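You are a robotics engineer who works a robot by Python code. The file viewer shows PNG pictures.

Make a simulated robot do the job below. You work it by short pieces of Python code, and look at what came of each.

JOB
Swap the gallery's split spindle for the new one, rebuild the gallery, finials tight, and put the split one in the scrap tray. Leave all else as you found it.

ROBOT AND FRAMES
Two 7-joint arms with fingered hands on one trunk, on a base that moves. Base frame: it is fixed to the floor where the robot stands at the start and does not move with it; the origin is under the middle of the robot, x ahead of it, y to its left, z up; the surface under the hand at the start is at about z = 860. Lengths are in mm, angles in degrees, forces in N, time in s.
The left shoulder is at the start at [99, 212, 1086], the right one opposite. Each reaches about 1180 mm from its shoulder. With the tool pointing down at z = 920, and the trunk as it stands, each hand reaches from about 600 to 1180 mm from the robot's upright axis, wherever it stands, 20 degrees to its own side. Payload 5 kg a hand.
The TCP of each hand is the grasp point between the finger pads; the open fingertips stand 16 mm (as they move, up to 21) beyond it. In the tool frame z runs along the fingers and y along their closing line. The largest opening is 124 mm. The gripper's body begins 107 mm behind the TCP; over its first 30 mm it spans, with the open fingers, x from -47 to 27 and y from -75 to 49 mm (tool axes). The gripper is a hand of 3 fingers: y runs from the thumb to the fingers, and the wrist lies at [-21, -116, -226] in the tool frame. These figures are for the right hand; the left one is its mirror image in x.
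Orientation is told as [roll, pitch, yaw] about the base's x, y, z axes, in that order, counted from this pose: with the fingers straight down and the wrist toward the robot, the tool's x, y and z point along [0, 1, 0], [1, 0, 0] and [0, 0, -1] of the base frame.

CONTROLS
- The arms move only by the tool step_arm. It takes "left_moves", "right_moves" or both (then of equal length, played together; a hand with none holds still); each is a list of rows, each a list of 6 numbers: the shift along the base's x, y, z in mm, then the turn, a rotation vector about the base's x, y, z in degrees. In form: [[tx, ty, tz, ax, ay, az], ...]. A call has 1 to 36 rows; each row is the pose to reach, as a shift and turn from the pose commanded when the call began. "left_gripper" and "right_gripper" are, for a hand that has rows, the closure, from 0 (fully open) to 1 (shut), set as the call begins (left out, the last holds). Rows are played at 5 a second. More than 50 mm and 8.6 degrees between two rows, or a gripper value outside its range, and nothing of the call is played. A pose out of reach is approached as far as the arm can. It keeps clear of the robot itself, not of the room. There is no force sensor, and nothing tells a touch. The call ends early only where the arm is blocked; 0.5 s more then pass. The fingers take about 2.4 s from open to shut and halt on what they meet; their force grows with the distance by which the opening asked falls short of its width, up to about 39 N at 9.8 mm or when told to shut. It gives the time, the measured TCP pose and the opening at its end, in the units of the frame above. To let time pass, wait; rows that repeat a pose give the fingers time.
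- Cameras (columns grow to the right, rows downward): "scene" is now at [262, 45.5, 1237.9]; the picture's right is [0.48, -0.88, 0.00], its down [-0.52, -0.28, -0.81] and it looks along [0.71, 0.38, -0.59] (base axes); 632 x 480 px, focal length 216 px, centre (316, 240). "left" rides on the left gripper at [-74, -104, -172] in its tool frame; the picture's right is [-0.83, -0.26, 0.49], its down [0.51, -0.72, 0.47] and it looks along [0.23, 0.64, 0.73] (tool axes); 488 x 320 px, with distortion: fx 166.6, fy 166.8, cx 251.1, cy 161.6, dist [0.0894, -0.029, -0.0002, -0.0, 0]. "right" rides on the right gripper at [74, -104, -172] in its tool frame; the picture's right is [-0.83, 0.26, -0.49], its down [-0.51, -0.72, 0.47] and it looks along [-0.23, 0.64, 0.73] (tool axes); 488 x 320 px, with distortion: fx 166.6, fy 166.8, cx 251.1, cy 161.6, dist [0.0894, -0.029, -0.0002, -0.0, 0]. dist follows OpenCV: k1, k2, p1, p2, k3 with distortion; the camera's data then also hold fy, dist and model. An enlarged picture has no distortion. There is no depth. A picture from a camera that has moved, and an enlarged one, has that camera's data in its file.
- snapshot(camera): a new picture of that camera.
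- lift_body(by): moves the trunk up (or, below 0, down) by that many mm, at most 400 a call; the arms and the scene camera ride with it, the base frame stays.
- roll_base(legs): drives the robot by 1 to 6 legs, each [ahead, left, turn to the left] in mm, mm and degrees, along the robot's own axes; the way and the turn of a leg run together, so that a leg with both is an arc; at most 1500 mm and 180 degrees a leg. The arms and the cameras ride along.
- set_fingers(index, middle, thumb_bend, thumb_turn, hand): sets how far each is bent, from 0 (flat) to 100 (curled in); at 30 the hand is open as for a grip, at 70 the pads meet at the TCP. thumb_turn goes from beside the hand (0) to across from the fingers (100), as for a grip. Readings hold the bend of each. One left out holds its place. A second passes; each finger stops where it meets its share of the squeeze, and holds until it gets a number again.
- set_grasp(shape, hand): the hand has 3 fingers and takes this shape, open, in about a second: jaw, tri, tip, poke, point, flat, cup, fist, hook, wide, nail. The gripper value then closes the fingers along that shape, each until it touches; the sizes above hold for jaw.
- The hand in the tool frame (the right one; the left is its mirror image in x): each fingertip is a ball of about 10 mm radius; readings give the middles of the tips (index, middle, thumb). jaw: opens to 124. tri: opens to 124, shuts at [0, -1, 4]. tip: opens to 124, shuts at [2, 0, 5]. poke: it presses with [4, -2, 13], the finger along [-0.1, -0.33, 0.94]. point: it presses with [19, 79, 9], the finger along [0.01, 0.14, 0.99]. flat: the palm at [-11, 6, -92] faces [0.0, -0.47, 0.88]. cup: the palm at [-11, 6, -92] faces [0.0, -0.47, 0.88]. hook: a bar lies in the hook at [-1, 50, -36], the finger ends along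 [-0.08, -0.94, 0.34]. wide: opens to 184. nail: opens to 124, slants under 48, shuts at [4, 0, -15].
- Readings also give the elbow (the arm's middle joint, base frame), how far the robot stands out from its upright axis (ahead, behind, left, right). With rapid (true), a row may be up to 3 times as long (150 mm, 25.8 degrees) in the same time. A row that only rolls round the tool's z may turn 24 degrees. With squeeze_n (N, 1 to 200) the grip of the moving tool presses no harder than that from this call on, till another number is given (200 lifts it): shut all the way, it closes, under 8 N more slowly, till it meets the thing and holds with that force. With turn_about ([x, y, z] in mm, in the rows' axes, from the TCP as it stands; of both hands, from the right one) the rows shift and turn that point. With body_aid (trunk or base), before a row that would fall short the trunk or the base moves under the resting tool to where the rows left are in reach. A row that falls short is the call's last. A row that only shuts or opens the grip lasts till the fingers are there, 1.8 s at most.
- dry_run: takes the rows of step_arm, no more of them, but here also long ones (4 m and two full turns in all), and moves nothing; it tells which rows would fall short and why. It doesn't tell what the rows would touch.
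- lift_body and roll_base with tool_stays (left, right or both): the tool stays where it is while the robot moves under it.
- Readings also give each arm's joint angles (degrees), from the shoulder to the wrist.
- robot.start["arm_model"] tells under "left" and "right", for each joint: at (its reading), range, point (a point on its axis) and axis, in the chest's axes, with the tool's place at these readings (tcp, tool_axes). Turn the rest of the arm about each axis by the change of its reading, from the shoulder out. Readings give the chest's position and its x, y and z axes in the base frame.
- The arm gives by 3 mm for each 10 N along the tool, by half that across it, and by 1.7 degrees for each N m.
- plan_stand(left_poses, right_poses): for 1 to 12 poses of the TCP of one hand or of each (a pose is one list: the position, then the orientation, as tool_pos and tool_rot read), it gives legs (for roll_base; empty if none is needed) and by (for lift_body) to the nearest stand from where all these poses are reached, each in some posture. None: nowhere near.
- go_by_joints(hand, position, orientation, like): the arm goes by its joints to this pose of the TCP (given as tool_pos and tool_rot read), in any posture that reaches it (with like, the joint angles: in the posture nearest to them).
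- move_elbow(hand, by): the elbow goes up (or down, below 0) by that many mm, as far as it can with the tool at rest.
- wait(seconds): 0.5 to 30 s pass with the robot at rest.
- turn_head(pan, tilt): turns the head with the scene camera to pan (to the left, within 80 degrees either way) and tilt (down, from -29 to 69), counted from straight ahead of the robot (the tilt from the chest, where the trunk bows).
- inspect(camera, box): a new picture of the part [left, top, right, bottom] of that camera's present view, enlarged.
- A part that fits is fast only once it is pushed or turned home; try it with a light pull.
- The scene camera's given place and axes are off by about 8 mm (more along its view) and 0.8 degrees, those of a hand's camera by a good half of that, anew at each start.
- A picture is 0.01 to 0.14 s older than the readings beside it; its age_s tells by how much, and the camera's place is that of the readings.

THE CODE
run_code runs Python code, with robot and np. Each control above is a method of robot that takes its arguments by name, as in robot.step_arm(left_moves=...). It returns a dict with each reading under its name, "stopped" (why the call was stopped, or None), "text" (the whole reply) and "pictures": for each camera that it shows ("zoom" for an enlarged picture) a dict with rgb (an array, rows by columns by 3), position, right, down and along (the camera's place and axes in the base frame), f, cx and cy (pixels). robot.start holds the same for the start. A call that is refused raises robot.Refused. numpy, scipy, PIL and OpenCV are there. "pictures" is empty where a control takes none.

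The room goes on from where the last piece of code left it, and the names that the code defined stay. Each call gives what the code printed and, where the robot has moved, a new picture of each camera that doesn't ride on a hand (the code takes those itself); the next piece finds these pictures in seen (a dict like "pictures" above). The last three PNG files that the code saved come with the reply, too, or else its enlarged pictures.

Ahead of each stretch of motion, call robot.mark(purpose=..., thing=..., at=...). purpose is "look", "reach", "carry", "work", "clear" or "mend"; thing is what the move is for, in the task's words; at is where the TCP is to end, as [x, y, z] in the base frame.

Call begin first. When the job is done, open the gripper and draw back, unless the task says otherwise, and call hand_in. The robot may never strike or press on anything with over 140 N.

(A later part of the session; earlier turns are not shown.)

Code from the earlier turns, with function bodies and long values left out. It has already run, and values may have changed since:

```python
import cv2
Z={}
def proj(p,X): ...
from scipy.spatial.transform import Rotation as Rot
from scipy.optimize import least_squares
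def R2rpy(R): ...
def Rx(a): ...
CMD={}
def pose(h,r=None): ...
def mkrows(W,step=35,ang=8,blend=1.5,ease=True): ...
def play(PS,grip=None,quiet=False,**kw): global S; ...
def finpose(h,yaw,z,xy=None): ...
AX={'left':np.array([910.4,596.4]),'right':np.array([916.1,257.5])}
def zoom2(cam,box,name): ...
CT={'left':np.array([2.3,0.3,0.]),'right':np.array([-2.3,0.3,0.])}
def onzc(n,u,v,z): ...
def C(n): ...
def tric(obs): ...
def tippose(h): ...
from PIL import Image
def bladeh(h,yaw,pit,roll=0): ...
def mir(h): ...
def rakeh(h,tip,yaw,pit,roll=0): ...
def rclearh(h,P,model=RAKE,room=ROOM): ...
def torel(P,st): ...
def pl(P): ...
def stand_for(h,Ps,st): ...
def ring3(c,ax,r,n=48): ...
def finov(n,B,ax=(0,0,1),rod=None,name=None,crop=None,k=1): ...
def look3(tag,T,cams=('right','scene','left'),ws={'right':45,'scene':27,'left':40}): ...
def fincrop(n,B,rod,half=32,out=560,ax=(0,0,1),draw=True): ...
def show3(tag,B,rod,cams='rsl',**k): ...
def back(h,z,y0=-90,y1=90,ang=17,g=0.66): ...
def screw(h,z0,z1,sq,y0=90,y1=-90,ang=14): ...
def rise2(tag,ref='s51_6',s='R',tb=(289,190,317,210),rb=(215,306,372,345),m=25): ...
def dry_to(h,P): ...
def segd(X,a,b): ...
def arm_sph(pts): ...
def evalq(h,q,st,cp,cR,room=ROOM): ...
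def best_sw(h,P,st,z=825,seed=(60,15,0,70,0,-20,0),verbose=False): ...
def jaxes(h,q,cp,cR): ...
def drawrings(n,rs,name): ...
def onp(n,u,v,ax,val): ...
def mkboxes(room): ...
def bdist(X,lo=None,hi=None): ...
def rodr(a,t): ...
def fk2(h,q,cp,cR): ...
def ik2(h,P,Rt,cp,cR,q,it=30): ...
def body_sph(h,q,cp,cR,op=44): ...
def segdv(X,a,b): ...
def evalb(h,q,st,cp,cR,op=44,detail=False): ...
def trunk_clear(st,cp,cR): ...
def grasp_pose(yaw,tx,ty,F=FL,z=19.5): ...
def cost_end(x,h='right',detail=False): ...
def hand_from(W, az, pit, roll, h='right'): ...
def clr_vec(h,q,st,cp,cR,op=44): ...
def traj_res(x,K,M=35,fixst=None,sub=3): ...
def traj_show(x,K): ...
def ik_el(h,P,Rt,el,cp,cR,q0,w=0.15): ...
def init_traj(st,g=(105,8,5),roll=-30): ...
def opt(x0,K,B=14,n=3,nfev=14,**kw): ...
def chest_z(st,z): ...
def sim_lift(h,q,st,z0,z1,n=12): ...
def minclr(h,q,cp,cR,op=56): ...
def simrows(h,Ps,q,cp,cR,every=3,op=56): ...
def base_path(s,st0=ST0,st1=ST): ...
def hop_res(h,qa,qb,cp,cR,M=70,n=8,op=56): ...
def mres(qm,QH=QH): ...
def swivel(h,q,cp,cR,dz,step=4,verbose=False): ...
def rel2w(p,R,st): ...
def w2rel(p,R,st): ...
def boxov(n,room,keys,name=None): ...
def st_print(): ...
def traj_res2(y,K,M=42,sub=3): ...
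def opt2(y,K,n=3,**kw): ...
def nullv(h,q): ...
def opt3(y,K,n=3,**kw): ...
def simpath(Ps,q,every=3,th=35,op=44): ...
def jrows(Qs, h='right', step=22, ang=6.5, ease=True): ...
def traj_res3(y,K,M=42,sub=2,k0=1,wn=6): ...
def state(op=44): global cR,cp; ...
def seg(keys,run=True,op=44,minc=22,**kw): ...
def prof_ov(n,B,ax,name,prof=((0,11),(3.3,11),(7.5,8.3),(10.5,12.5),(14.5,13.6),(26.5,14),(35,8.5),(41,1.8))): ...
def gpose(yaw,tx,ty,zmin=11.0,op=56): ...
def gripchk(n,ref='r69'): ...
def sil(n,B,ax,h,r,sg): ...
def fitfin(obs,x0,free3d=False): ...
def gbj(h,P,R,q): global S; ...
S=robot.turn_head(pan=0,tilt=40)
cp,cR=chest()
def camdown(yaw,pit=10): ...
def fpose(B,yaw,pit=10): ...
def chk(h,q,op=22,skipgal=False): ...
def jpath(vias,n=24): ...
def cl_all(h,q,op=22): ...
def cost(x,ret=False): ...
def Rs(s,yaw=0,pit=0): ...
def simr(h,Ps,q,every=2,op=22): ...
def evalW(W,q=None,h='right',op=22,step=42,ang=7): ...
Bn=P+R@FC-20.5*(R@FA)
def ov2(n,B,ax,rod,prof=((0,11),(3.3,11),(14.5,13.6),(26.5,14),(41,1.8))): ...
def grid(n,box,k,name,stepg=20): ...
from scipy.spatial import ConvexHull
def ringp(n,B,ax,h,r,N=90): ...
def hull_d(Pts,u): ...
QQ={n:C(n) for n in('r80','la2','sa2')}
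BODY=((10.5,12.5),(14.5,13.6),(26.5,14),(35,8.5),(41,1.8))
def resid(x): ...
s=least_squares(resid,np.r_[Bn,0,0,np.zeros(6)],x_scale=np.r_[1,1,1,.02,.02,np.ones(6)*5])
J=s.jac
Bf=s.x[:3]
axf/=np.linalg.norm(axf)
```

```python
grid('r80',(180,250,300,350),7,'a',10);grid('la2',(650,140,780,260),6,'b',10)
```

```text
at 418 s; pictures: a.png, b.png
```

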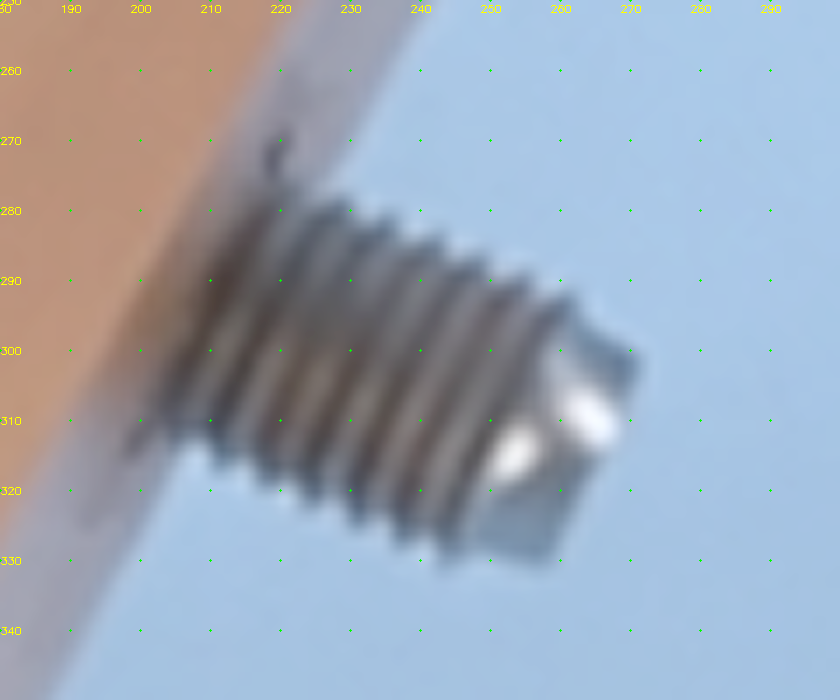

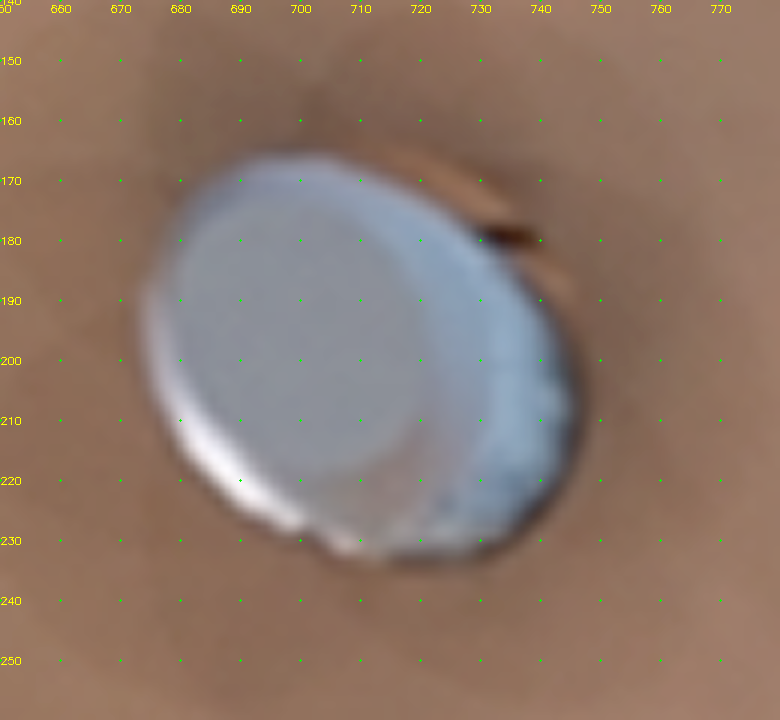

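```python
xo=s.x.copy()
Rt,er=tric([('r80',264.5-xo[5],315.5-xo[6]),('la2',699.5-xo[7],196-xo[8])]);print(Rt,er)
print(tric([('r80',264.5,315.5),('la2',699.5,196)]))
P,R=pose('right')
FB=R.T@(Bf-P);FAX=R.T@axf;print(FB,FAX)
Pc,Rc_=CMD['right']
dR=Rot.align_vectors([[0,0,1]],[axf])[0].as_matrix()
# commanded = measured target - (measured-commanded)
errP=P-Pc;errR=R@Rc_.T
def rpose(B,dR=dR):
    Rm=dR@R;return (np.array(B)-Rm@FB-errP,errR.T@Rm)
H1=rpose([Rt[0],Rt[1],Rt[2]+7]);print(H1[0],R2rpy(H1[1]))
Wv=[(rpose([Rt[0]-6,Rt[1]-2,Rt[2]+20])[0],H1[1]),H1]
Ps=mkrows({'right':Wv},step=14,ang=2)['right'];print(len(Ps));_=simr('right',Ps,np.array(S['right_joint angles']),every=1)
```

```text
[ 909.63  595.47 1037.13] [0.23 0.23]
(array([ 909.86,  596.21, 1035.79]), array([0.04, 0.04]))
[15.64  0.85  8.24] [-0.98 -0.07 -0.17]
[ 902.85  595.49 1061.  ] [-79.8    4.12 100.01]
5
0 [ 68  13 -60 106  10 -41 -47] 0.0 [ 872  584 1083] el [531  46 985] ((39, 'idx', 'gal'), (170, 'elb'), 611)
1 [ 69  12 -61 104  10 -41 -48] 0.0 [ 882  588 1079] el [538  50 992] ((30, 'idx', 'rod'), (174, 'elb'), 622)
2 [ 71  12 -62 102  11 -41 -49] 0.0 [ 893  592 1073] el [544  53 999] ((20, 'idx', 'rod'), (177, 'elb'), 635)
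3 [ 71  11 -62 100  11 -40 -49] 0.0 [ 901  595 1066] el [ 545   57 1000] ((13, 'idx', 'rod'), (177, 'elb'), 644)
4 [ 71  11 -62 100  11 -39 -49] 0.0 [ 903  595 1061] el [544  58 998] ((9, 'idx', 'rod'), (175, 'elb'), 648)
at 418 s; pictures: none, as the robot has not moved
```

```python
robot.mark(purpose='carry',thing='left finial onto its rod',at=[float(v) for v in H1[0]-[0,0,14]])
play({'right':Ps})
def look4(tag,B):
    zoom2('right',[205,160,287,214],'r'+tag);Z['r'+tag]['up']=2
    look3(tag,np.array(B)+[0,0,20],cams=('left','scene'),ws={'left':40,'scene':20})
Bp=np.r_[Rt[:2],Rt[2]+7]
look4('a3',Bp)
for n,f in(('ra3','a'),('la3','b'),('sa3','c')): Image.fromarray(ov2(n,Bp,(0,0,1),Rt[:2])).save(f+'.png')
```

```text
t419.8 right [ 904.8  596.1 1060.1] [-79.8, 3.9, 99.9] err [ 1.95  0.61 -0.9 ] [ 0.22  0.04 -0.11] open 22.8 [[8.9, 18.2, 4.4], [-16.4, 18.1, 4.6], [0.4, -21.8, 3.3]] q [70.5, 11.2, -62.0, 99.6, 11.0, -38.6, -49.3]
at 420 s; pictures: scene, a.png, b.png, c.png
```

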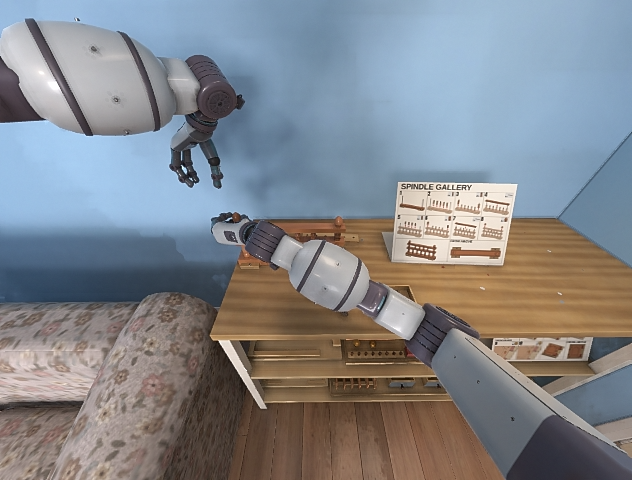

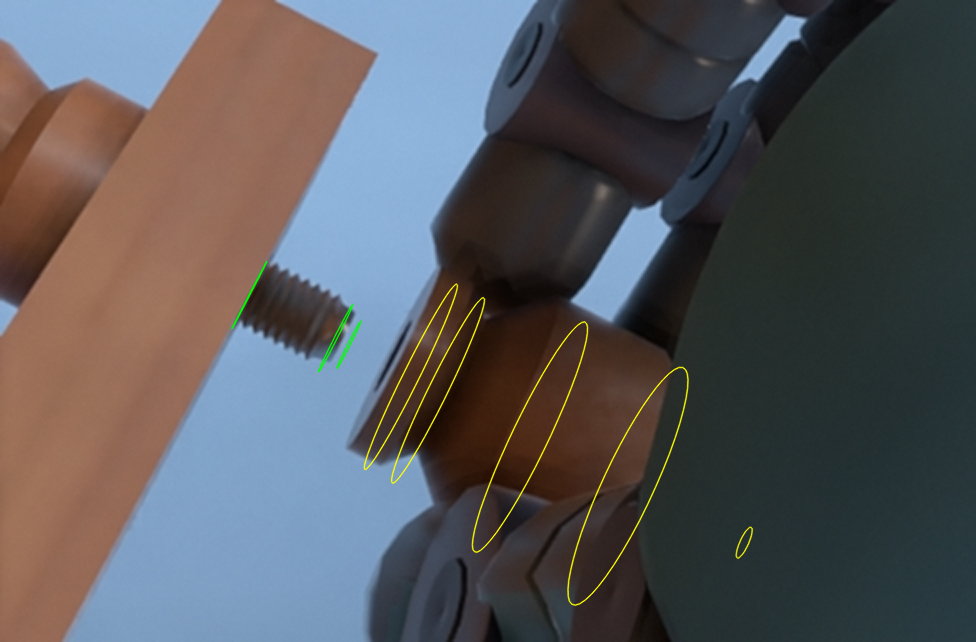

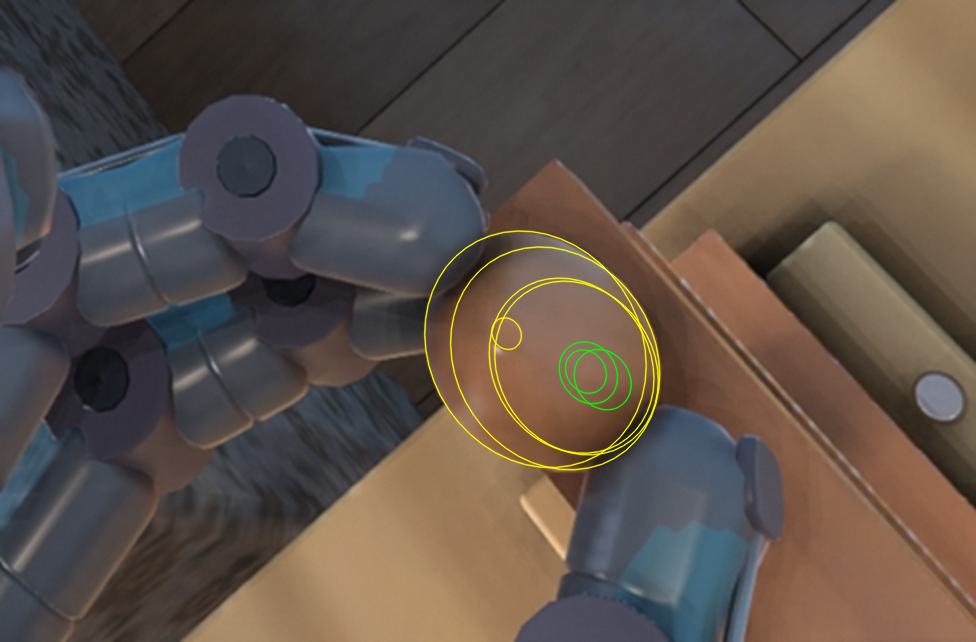

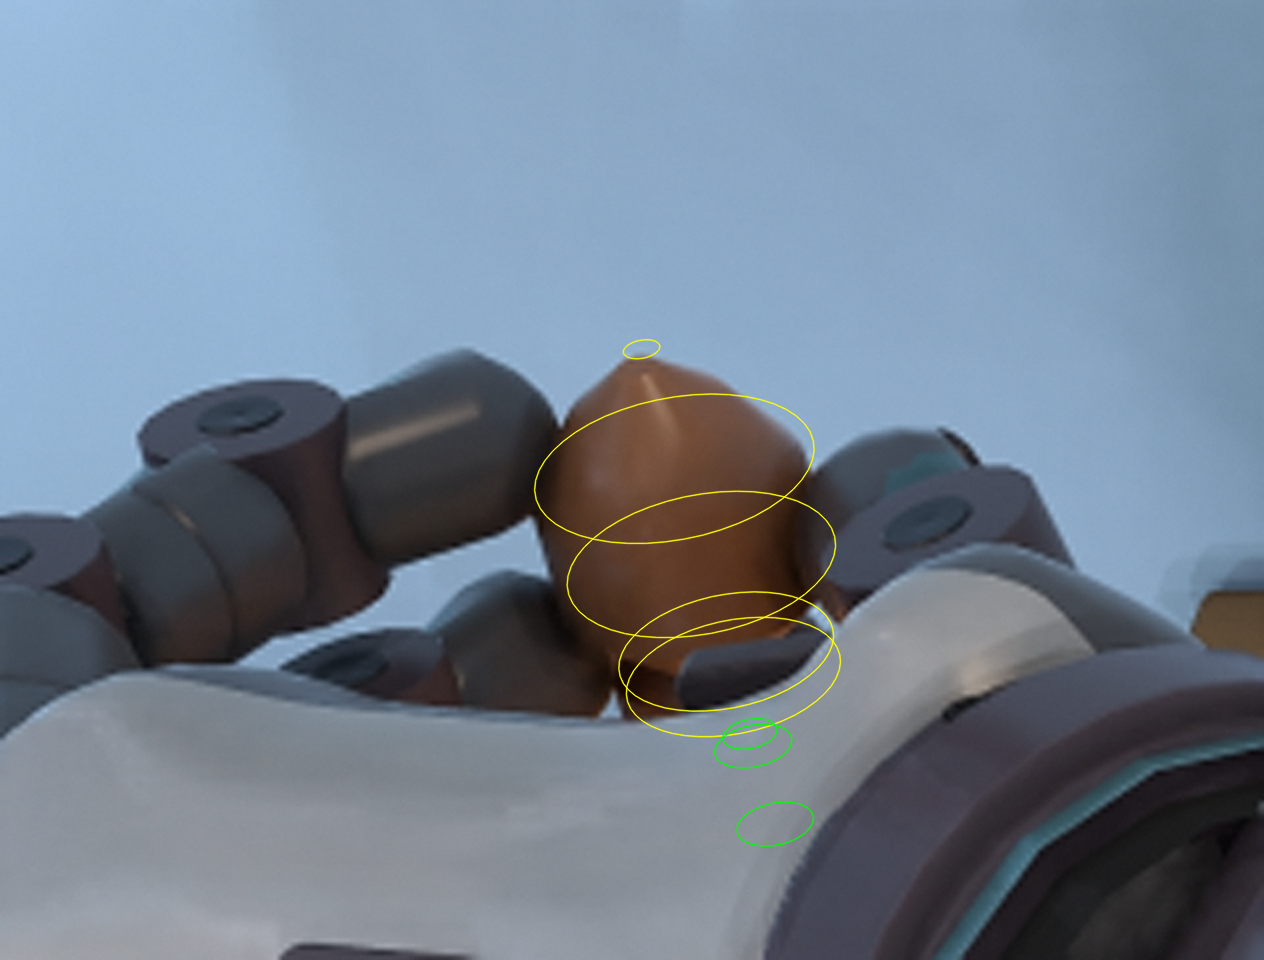

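```python
grid('la3',(410,210,690,490),3,'b');grid('ra3',(220,230,500,480),4,'a')
print(Z['la2']['position'],Z['la3']['position'],Z['la3']['f'],Z['la2']['f'])
```

```text
[ 944.9  534.9 1365.2] [ 944.7  535.1 1365.4] 986.6 1001.1
at 420 s; pictures: b.png, a.png
```

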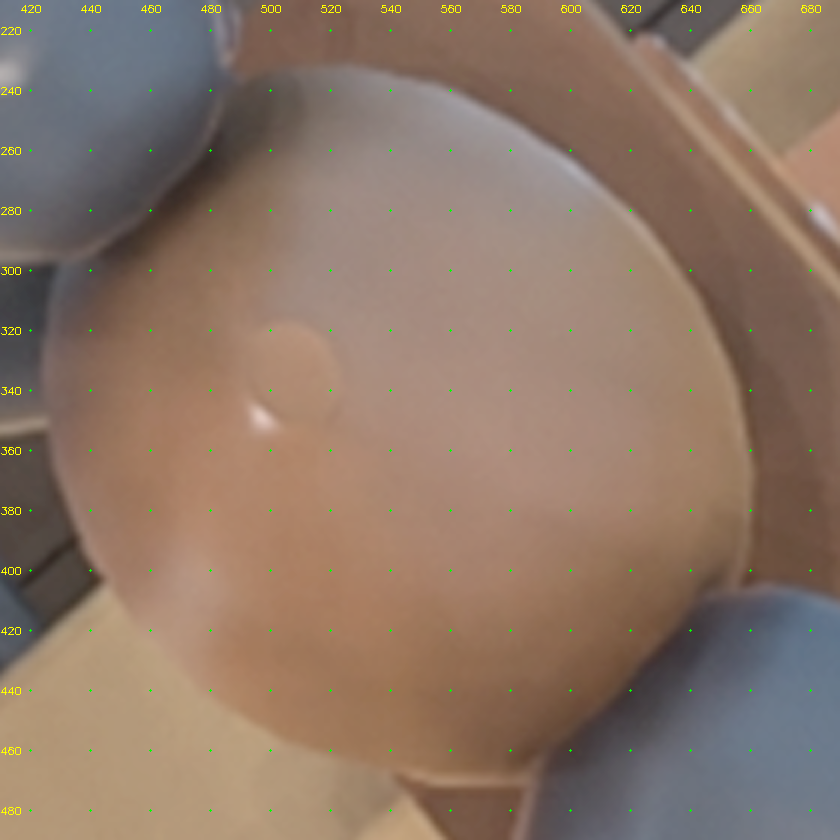

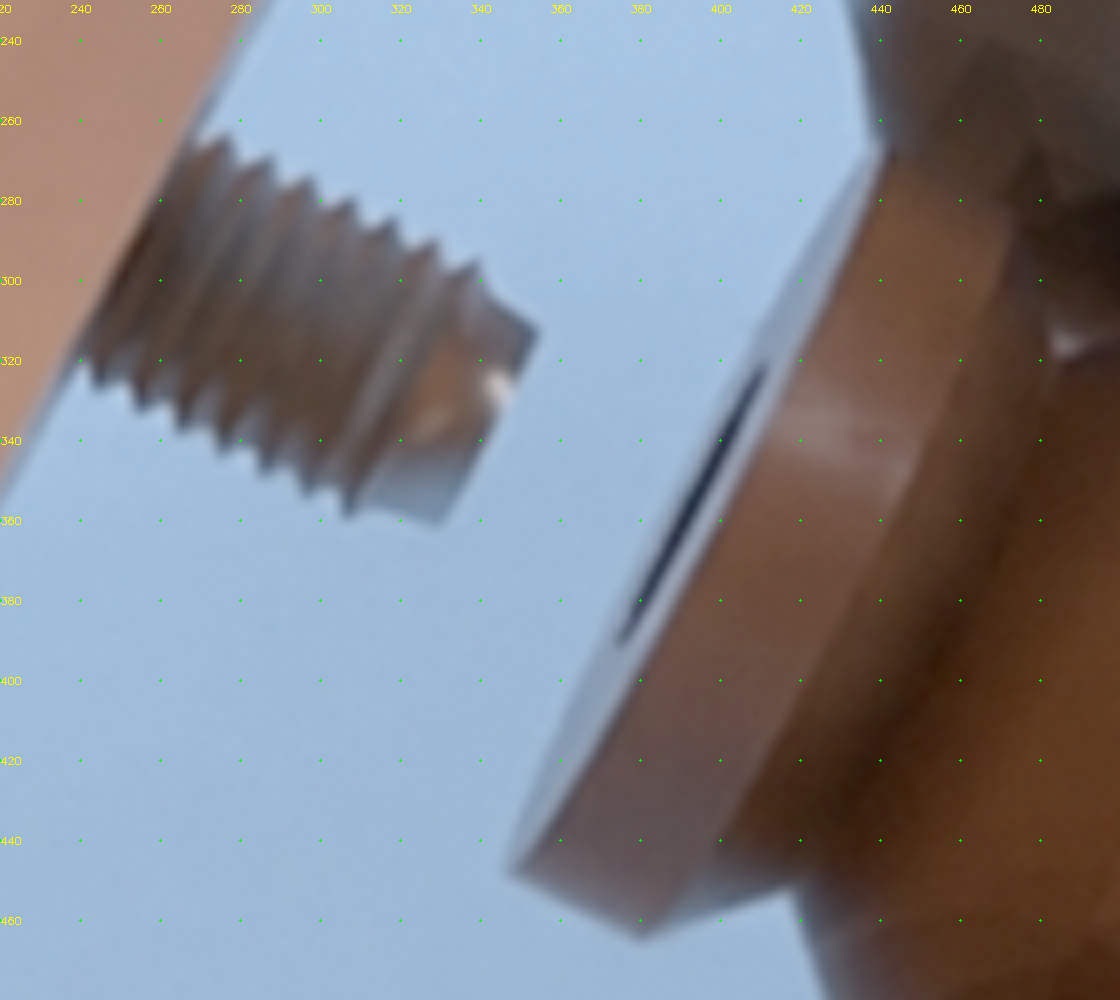

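```python
Kc=onzc('la2',518,123,1024.6);print(Kc,onzc('la3',557,159,1024.6))
QQ.update({n:C(n) for n in('ra3','la3','sa3')})
offl=np.array([557,159])-proj(QQ['la3'],Kc)
rodl=onzc('la2',699.5,196,1036.6)
offr=np.array([342.5,336.5])-proj(QQ['ra3'],rodl)
print(rodl,offl,offr)
def res3(x):
    B=x[:3];ax=np.array([x[3],x[4],1.]);ax/=np.linalg.norm(ax);o=[]
    n='ra3';f=offr;o+=list(proj(QQ[n],B)+f-[393.3,355.8])
    rg0=ringp(n,B,ax,0,11)+f;o+=list(hull_d(rg0,[(347,448),(440,267),(400,356),(388,353),(379,400),(420,314),(365,400),(410,311)])*.7)
    n='la3';f=offl;o+=list((proj(QQ[n],B+41*ax)+f-[507.5,334.5])*1.5)
    hb=np.vstack([ringp(n,B,ax,h,r) for h,r in BODY])+f;o+=list(hull_d(hb,[(424,335),(430,372),(445,403),(480,440),(520,462),(565,471),(658,400),(661,365),(650,322),(620,280),(580,249),(540,233),(500,234)])*.6)
    return np.array(o)
s3=least_squares(res3,np.r_[rodl+[0,0,6],0,0],x_scale=[1,1,1,.02,.02]);print(s3.x[:3]-rodl,np.degrees(s3.x[3:]),s3.fun.round(1))
```

```text
[ 893.81  621.45 1024.6 ] [ 925.99  621.71 1024.6 ]
[ 909.92  596.09 1036.6 ] [ 152.35 -134.79] [-6.89 -5.12]
[-22.8  -15.21   3.1 ] [-10.84  27.49] [  2.8 -24.9  28.2  15.3 -14.4 -10.   -1.2  -0.9   8.5  -7.8 -25.6  -4.3  28.6  24.9  20.6   7.4  -5.4 -13.7 -35.8 -25.9 -13.1  -1.3   5.8  18.   28. ]
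at 420 s; pictures: none, as the robot has not moved
```

```python
def g2(n): return cv2.resize(cv2.cvtColor(Z[n]['rgb'],cv2.COLOR_RGB2GRAY),None,fx=2,fy=2,interpolation=cv2.INTER_CUBIC)
A_,B_=g2('la2'),g2('la3');offs=[]
for (u,v) in((829,62),(930,70),(745,55)):
    T=A_[v-30:v+30,u-30:u+30];pr=proj(QQ['la3'],onzc('la2',u,v,950));u1,v1=np.round(pr).astype(int)
    M=cv2.matchTemplate(B_[v1-45:v1+45,u1-45:u1+45],T,cv2.TM_CCOEFF_NORMED);j,i=np.unravel_index(M.argmax(),M.shape);offs.append(np.array([u1+i-15,v1+j-15])-pr);print(offs[-1],M.max())
offl=np.mean(offs,0)
s3=least_squares(res3,np.r_[rodl+[0,0,6],0,0],x_scale=[1,1,1,.02,.02]);print(s3.x[:3]-rodl,np.degrees(s3.x[3:]),s3.fun.round(1))
```

```text
[-0.84  0.48] 0.9613232
[-0.41  0.62] 0.98544407
[ 0.98 -1.63] 0.8141668
[-0.54  0.05  5.84] [ 0.17 -0.87] [-1.   1.6 -0.4  0.2 -0.4 -0.3  1.  -0.8 -0.5  0.1  0.7  0.3  0.6  0.6  0.1 -0.8 -0.   2.   2.   2.1  1.8  1.1 -0.   0.  -0.5]
at 420 s; pictures: none, as the robot has not moved
```

```python
Pc,Rc_=CMD['right'];dR2=Rx(-0.7);Bc=Pc+Rc_@FB
R2=dR2@Rc_
def rp2(d): return (Bc+np.array(d)-R2@FB,R2)
play({'right':[rp2([.6,-.15,-2]),rp2([.6,-.15,-5.5]),rp2([.6,-.15,-9])]})
look4('a4',rodl+[0,0,-3])
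Image.fromarray(np.hstack([Z['ra3']['rgb'],Z['ra4']['rgb']])).resize((1952,642),Image.LANCZOS).save('a.png')
Image.fromarray(ov2('la4',rodl+[0,0,-3.2],(0,0,1),None)).save('b.png')
```

```text
t420.9 right [ 904.3  594.7 1052.3] [-79.6, 4.7, 100.1] err [ 0.85 -0.85  0.29] [0.1  0.09 0.07] open 22.8 [[8.2, 19.0, 3.8], [-16.5, 19.0, 5.1], [0.3, -22.6, 2.4]] q [70.5, 11.4, -62.6, 99.2, 11.0, -38.6, -49.7]
at 421 s; pictures: scene, a.png, b.png
```

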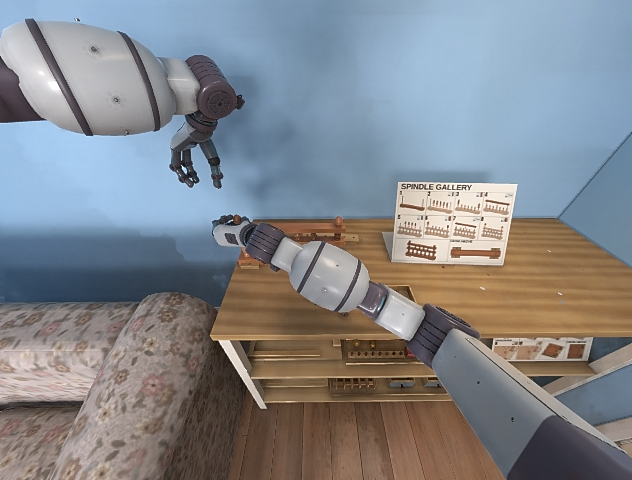

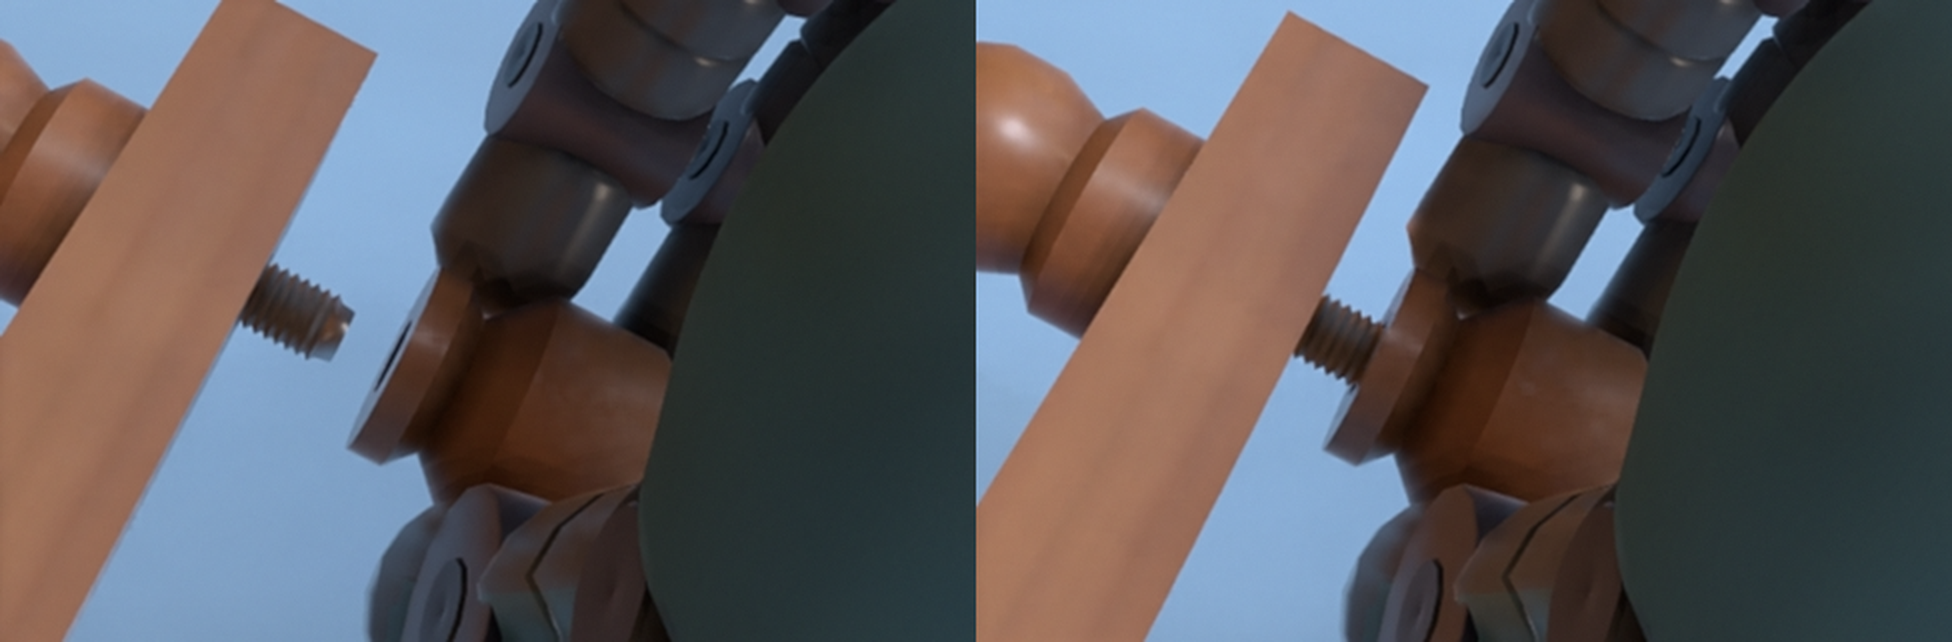

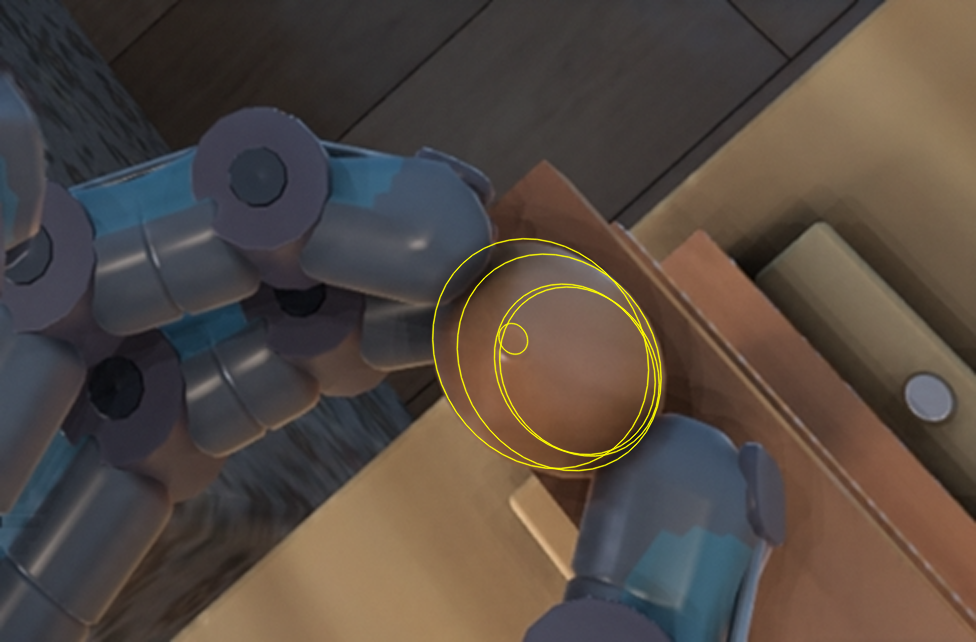

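```python
play({'right':[rp2([.6,-.15,-11.5]),rp2([.6,-.15,-13.4])]})
look4('a5',rodl+[0,0,-7.5])
Image.fromarray(np.hstack([Z['ra4']['rgb'],Z['ra5']['rgb']])).resize((1952,642),Image.LANCZOS).save('a.png')
Image.fromarray(ov2('la5',rodl+[0,0,-7.5],(0,0,1),None)).save('b.png')
```

```text
t421.6 right [ 904.4  595.  1047.5] [-79.6, 4.8, 100.2] err [ 0.95 -0.55 -0.11] [0.   0.08 0.17] open 24.1 [[8.4, 20.0, 5.7], [-15.2, 18.7, 5.3], [0.3, -22.6, 2.4]] q [70.2, 11.3, -62.7, 99.0, 10.7, -38.3, -49.7]
at 422 s; pictures: scene, a.png, b.png
```

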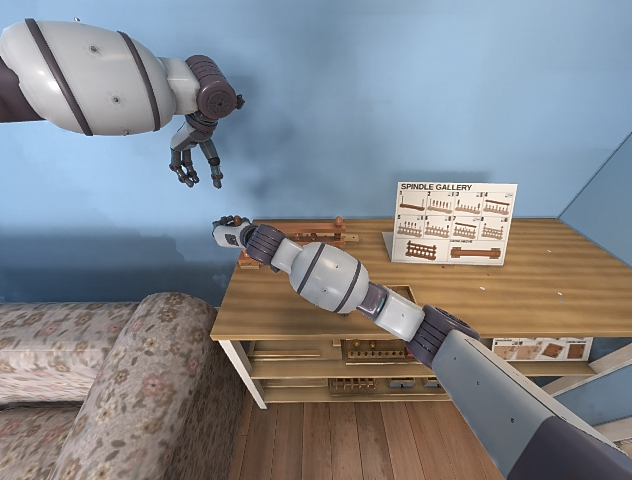

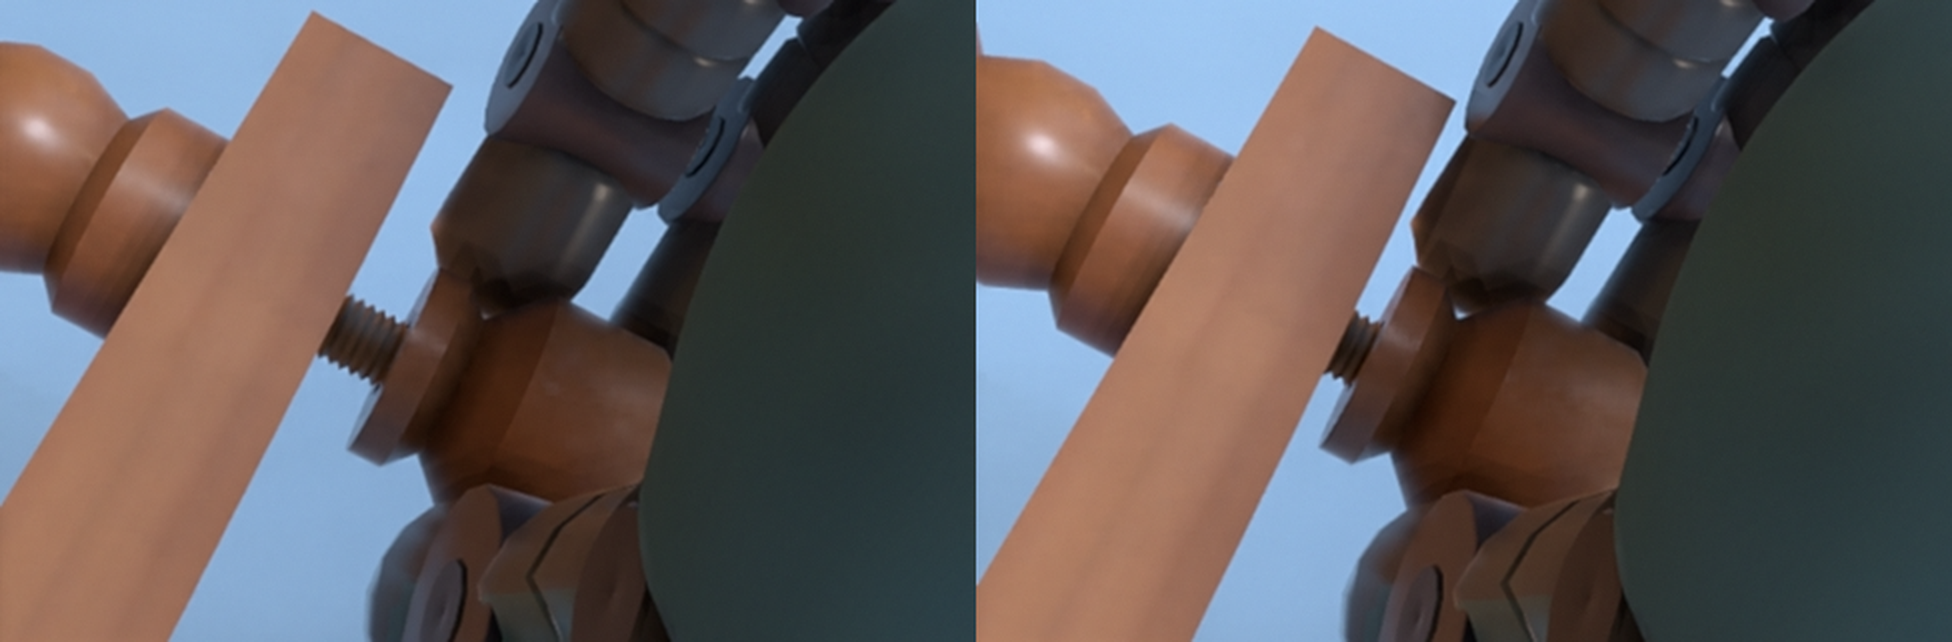

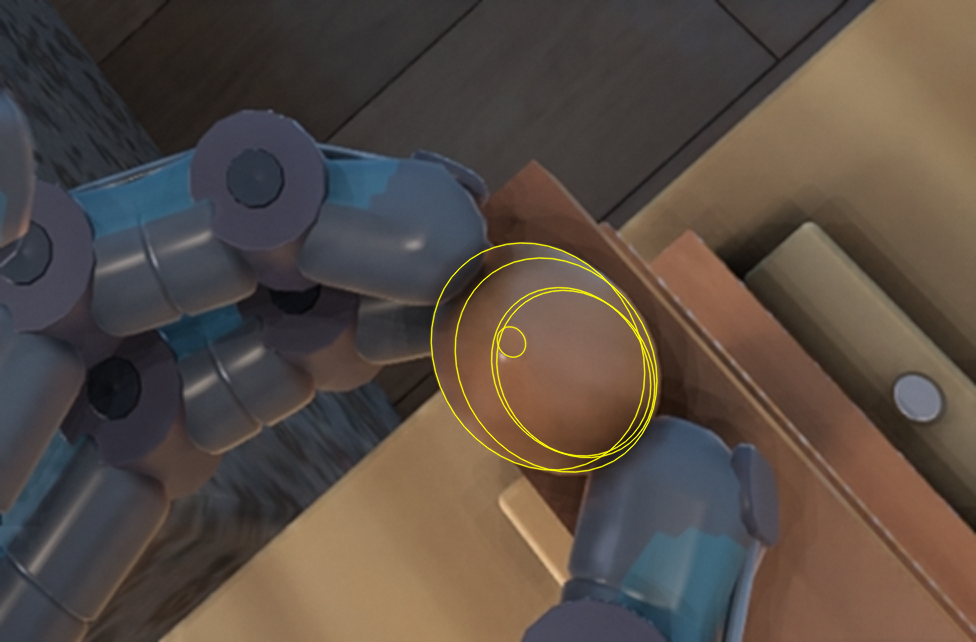

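```python
Pc,Rc_=CMD['right'];zt=Rc_[:,2]
Pw=Pc-zt*125+[0,0,2]
robot.mark(purpose='clear',thing='left finial',at=[float(v) for v in Pw])
rows=[(Pc,Rc_),(Pc+[0,0,.6],Rc_),(Pc+[0,0,1.5],Rc_)]+[(Pc-zt*d+[0,0,2],Rc_) for d in(6,20,42,70,97,116,125)]
play({'right':rows},grip={'right':0.6})
look3('a6',rodl+[0,0,8],ws={'right':41,'scene':27,'left':41})
Image.fromarray(np.hstack([np.array(Image.fromarray(ov2(c+'a6',None,(0,0,1),None)).resize((800,540),Image.LANCZOS)) for c in 'rs'])).save('a.png')
Image.fromarray(ov2('la6',rodl+[0,0,-7.5],(0,0,1),None)).save('b.png')
```

```text
t425.1 right [ 782.   575.1 1073. ] [-79.6, 4.8, 100.1] err [-0.03 -0.89  1.07] [0.   0.08 0.07] open 49.1 [[8.3, 34.4, 5.3], [-16.5, 35.2, 5.2], [0.2, -35.9, 3.3]] q [63.7, 14.1, -62.8, 117.6, 4.1, -51.4, -47.1]
at 425 s; pictures: scene, a.png, b.png
```

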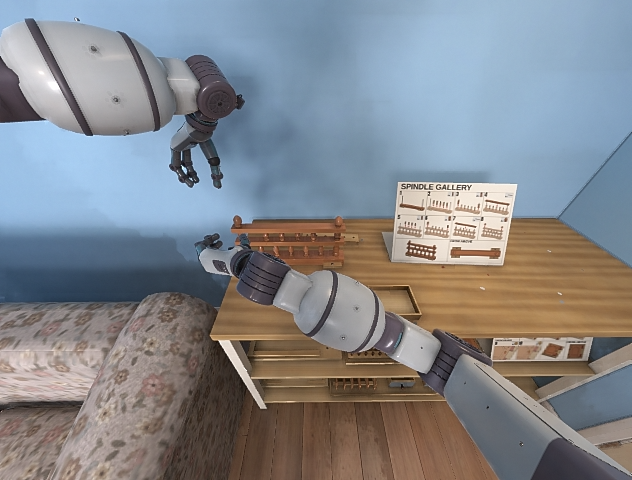

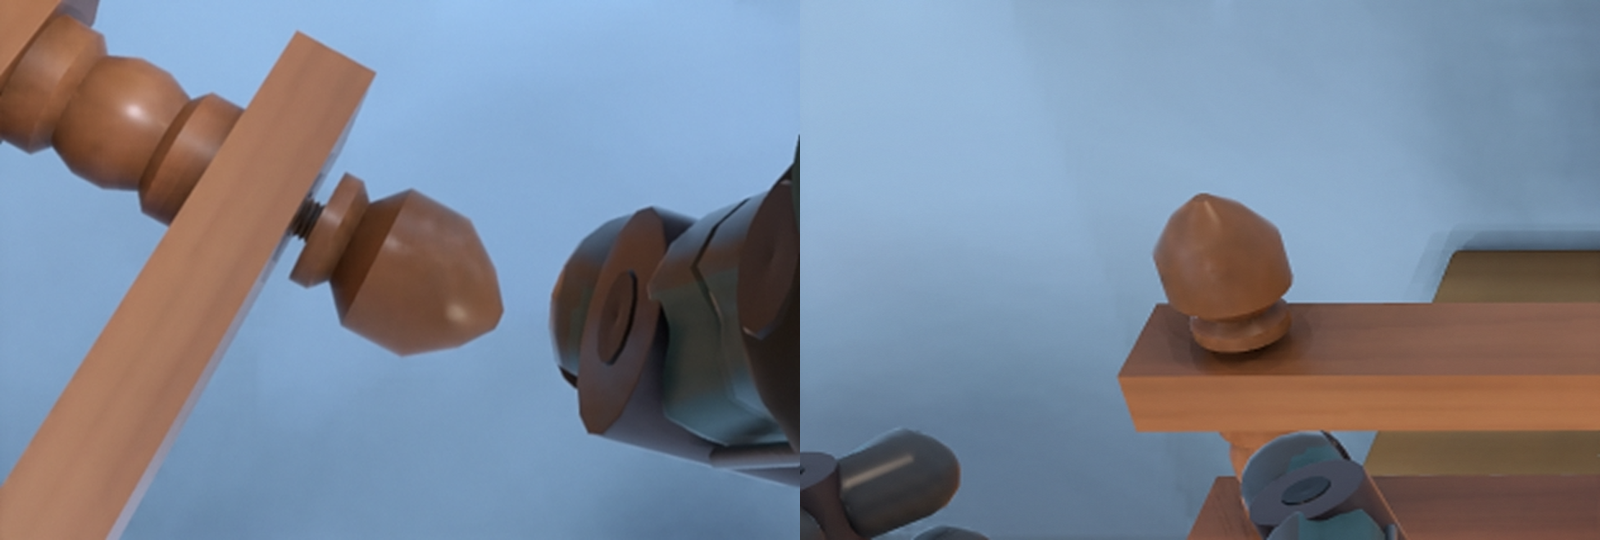

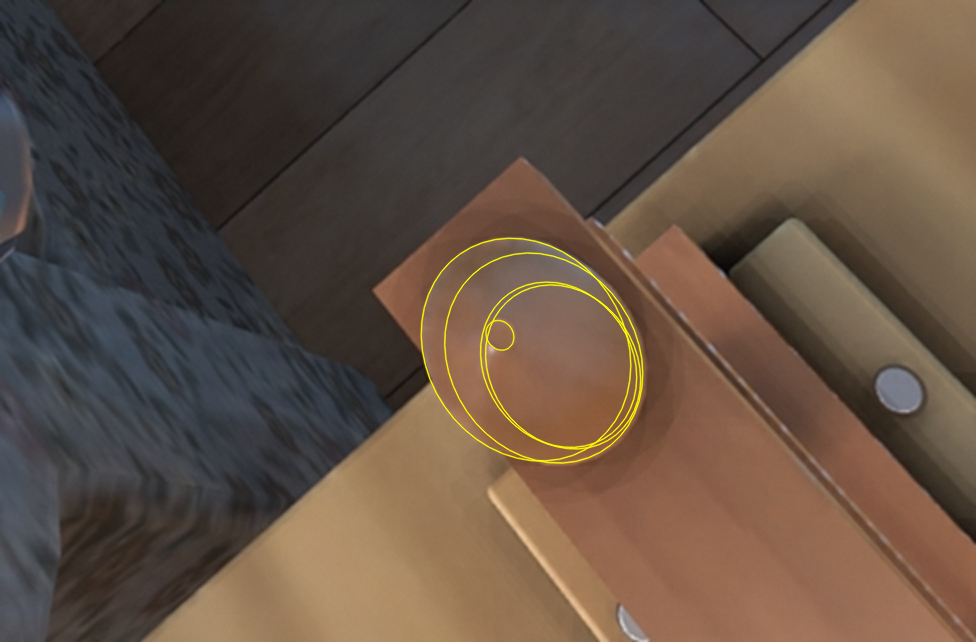

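```python
print(AX,CT)
AX['left']=np.array([910.2,596.2]);CT['left']=np.array([2.9,0.4,0.])
g0=finpose('left',90,1052.0,AX['left'])
W=[finpose('left',88,1120,AX['left']),finpose('left',90,1085,AX['left']),g0]
Ps=mkrows({'left':W},step=26,ang=6)['left'];print(len(Ps))
ql=np.array(S['left_joint angles']);qq=simr('left',Ps,ql,every=2,op=45)
qr=np.array(S['right_joint angles']);n1,X1,r1,_=body_sph('right',qr,cp,cR,49)
for y in range(90,-91,-15):
    qq,e=ik2('left',*finpose('left',y,1050,AX['left']),cp,cR,qq);n2,X2,r2,_=body_sph('left',qq,cp,cR,42)
    D=np.linalg.norm(X1[:,None]-X2[None],axis=2)-r1[:,None]-r2[None];i,j=np.unravel_index(D.argmin(),D.shape);print(y,qq.round(),round(e,1),round(D.min()),n1[i],n2[j])
```

```text
{'left': array([910.4, 596.4]), 'right': array([916.1, 257.2])} {'left': array([2.3, 0.3, 0. ]), 'right': array([-3.4,  0.4,  0. ])}
8
1 [ -45  140   68   91   77 -105  124] 0.0 [ 904  636 1170] el [ 537  824 1438] ((120, 'thb', 'rod'), (323, 'elb'), 695)
3 [ -49  144   68   88   79 -106  133] 0.0 [ 910  608 1130] el [ 564  796 1419] ((80, 'thb', 'rod'), (314, 'elb'), 711)
5 [ -53  146   67   86   80 -105  138] 0.0 [ 913  596 1084] el [ 579  781 1397] ((39, 'idx', 'rod'), (312, 'elb'), 721)
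7 [ -55  147   67   86   79 -104  139] 0.0 [ 913  596 1052] el [ 583  780 1382] ((11, 'idx', 'gal'), (314, 'elb'), 721)
90 [ -55.  147.   67.   86.   79. -104.  139.] 0.0 97 mid midP
75 [-54. 144.  65.  92.  73. -97. 129.] 0.0 87 thb thbI
60 [-52. 140.  65.  97.  67. -90. 118.] 0.0 78 thb thbI
45 [-51. 137.  64. 101.  63. -82. 106.] 0.0 70 thb thbI
30 [-51. 133.  63. 103.  60. -73.  94.] 0.0 66 thb thbI
15 [-50. 130.  63. 104.  60. -63.  79.] 0.0 66 thb thbI
0 [-50. 127.  63. 104.  65. -54.  62.] 0.0 63 mid thbM
-15 [-50. 125.  63. 102.  74. -45.  41.] 0.0 62 mid thbM
-30 [-51. 125.  64.  98.  89. -41.  15.] 0.0 65 mid thbM
-45 [-54. 125.  67.  93. 106. -42. -13.] 0.0 72 mid thbM
-60 [-58. 126.  72.  88. 118. -49. -37.] 0.0 82 mid thbI
-75 [-61. 129.  76.  82. 126. -59. -56.] 0.0 92 mid thbI
-90 [-64. 132.  79.  75. 130. -69. -72.] 0.0 84 thb idxP
at 425 s; pictures: none, as the robot has not moved
```

```python
robot.mark(purpose='reach',thing='left finial',at=[float(v) for v in g0[0]])
play({'left':Ps},grip={'left':0.66})
def mon(tag,name='a'):
    zoom2('right',MB,'r'+tag);Z['r'+tag]['up']=2
    zoom2('scene',[209,194,262,247],tag+'L')
    zoom2('left',[205,150,305,216],'l'+tag);Z['l'+tag]['up']=2
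    ims=[Z['r'+tag]['rgb'][40:290,80:400],Z[tag+'L']['rgb'][60:400,100:500],Z['l'+tag]['rgb']]
    Image.fromarray(np.hstack([np.array(Image.fromarray(i).resize((int(i.shape[1]*500/i.shape[0]),500),Image.LANCZOS)) for i in ims])).save(name+'.png')
q=robot.snapshot(camera='right')['pictures']['right'];X=rodl+[0,0,8]-q['position'];u=X@q['right']/(X@q['along'])*q['f']+q['cx'];v=X@q['down']/(X@q['along'])*q['f']+q['cy']
MB=[int(u-41),int(v-27),int(u+41),int(v+27)];print(MB)
mon('b0')
```

```text
t427.1 left [ 912.5  595.6 1051.4] [-0.1, 0.0, 90.0] err [-0.6 -0.2 -0.6] [-0.  -0.1  0. ] open 43.7 [[-8.0, 31.0, 3.8], [15.7, 31.0, 5.4], [0.4, -31.9, 2.7]] q [-53.8, 146.7, 65.3, 86.5, 79.5, -102.9, 139.3]
[175, 192, 257, 246]
at 427 s; pictures: scene, a.png
```

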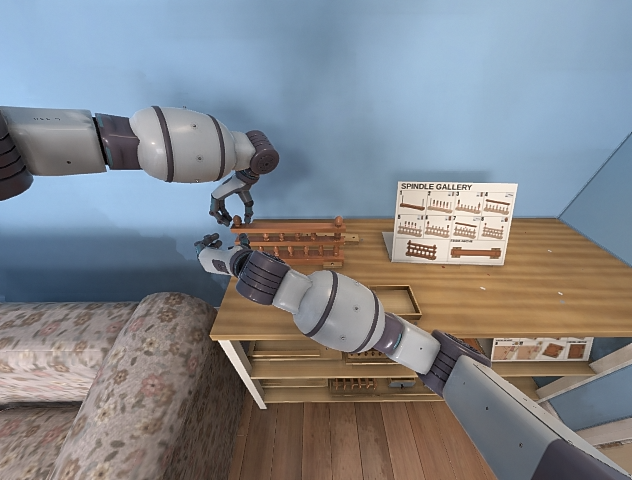

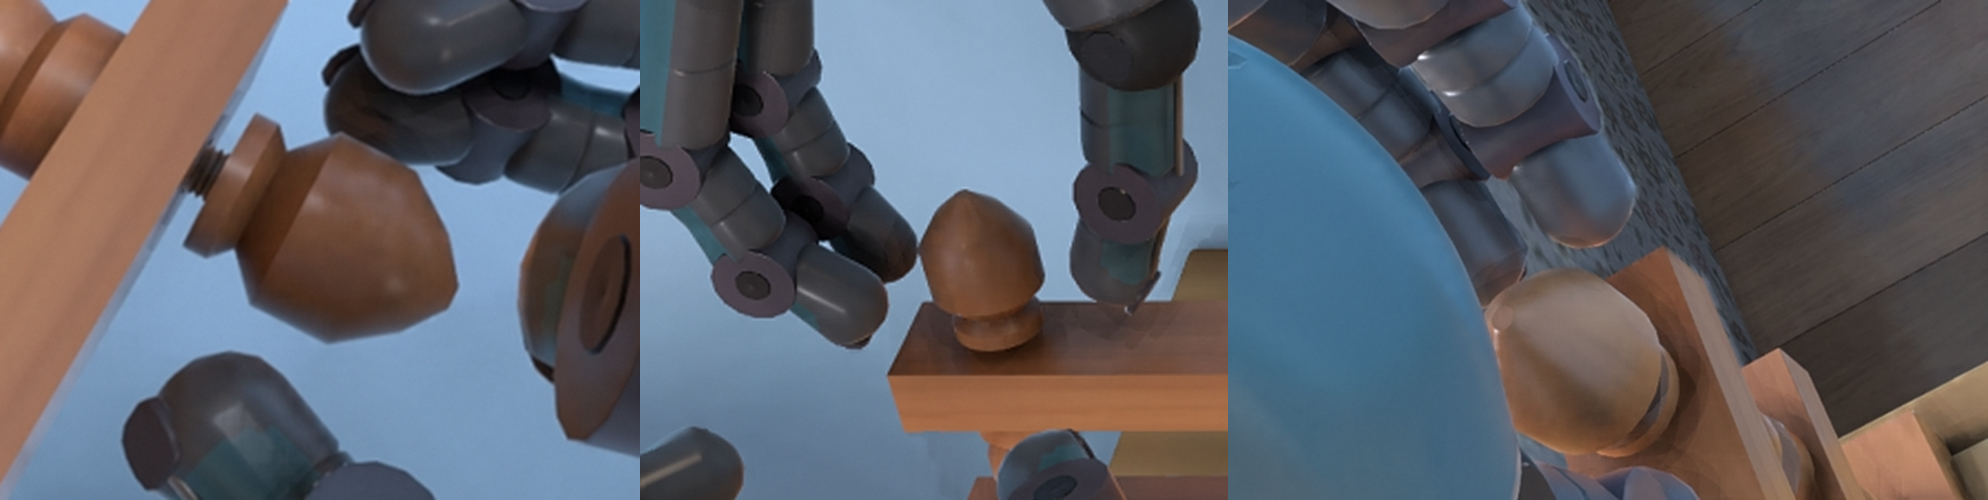

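```python
T=onzc('lb0',350.5,408.2,1070.1);P,R=pose('left');print(T,R.T@(T-P),CMD['left'][1].T@(T-CMD['left'][0]))
print(tric([('lb0',350.5,408.2),('rb0',(80+455/2)*2,(40+290/2)*2)]))
```

```text
[ 909.57  595.65 1070.1 ] [  2.89   0.05 -18.71] [  3.53  -0.15 -18.1 ]
(array([ 908.31,  597.43, 1067.91]), array([0.29, 0.29]))
at 427 s; pictures: none, as the robot has not moved
```

```python
robot.mark(purpose='work',thing='left finial, screw on',at=[float(v) for v in finpose('left',-90,1051.4,AX['left'])[0]])
screw('left',1052.0,1051.4,6)
mon('b1')
```

```text
t431.8 left [ 907.   597.1 1050.4] [0.4, -0.2, -90.1] err [-0.3  0.5 -1. ] [-0.2 -0.4 -0.1] open 21.4 [[-8.0, 18.7, 4.4], [14.6, 18.1, 5.2], [0.2, -22.6, 3.3]] q [-58.3, 132.7, 70.4, 75.3, 136.1, -66.3, -75.2]
at 432 s; pictures: scene, a.png
```

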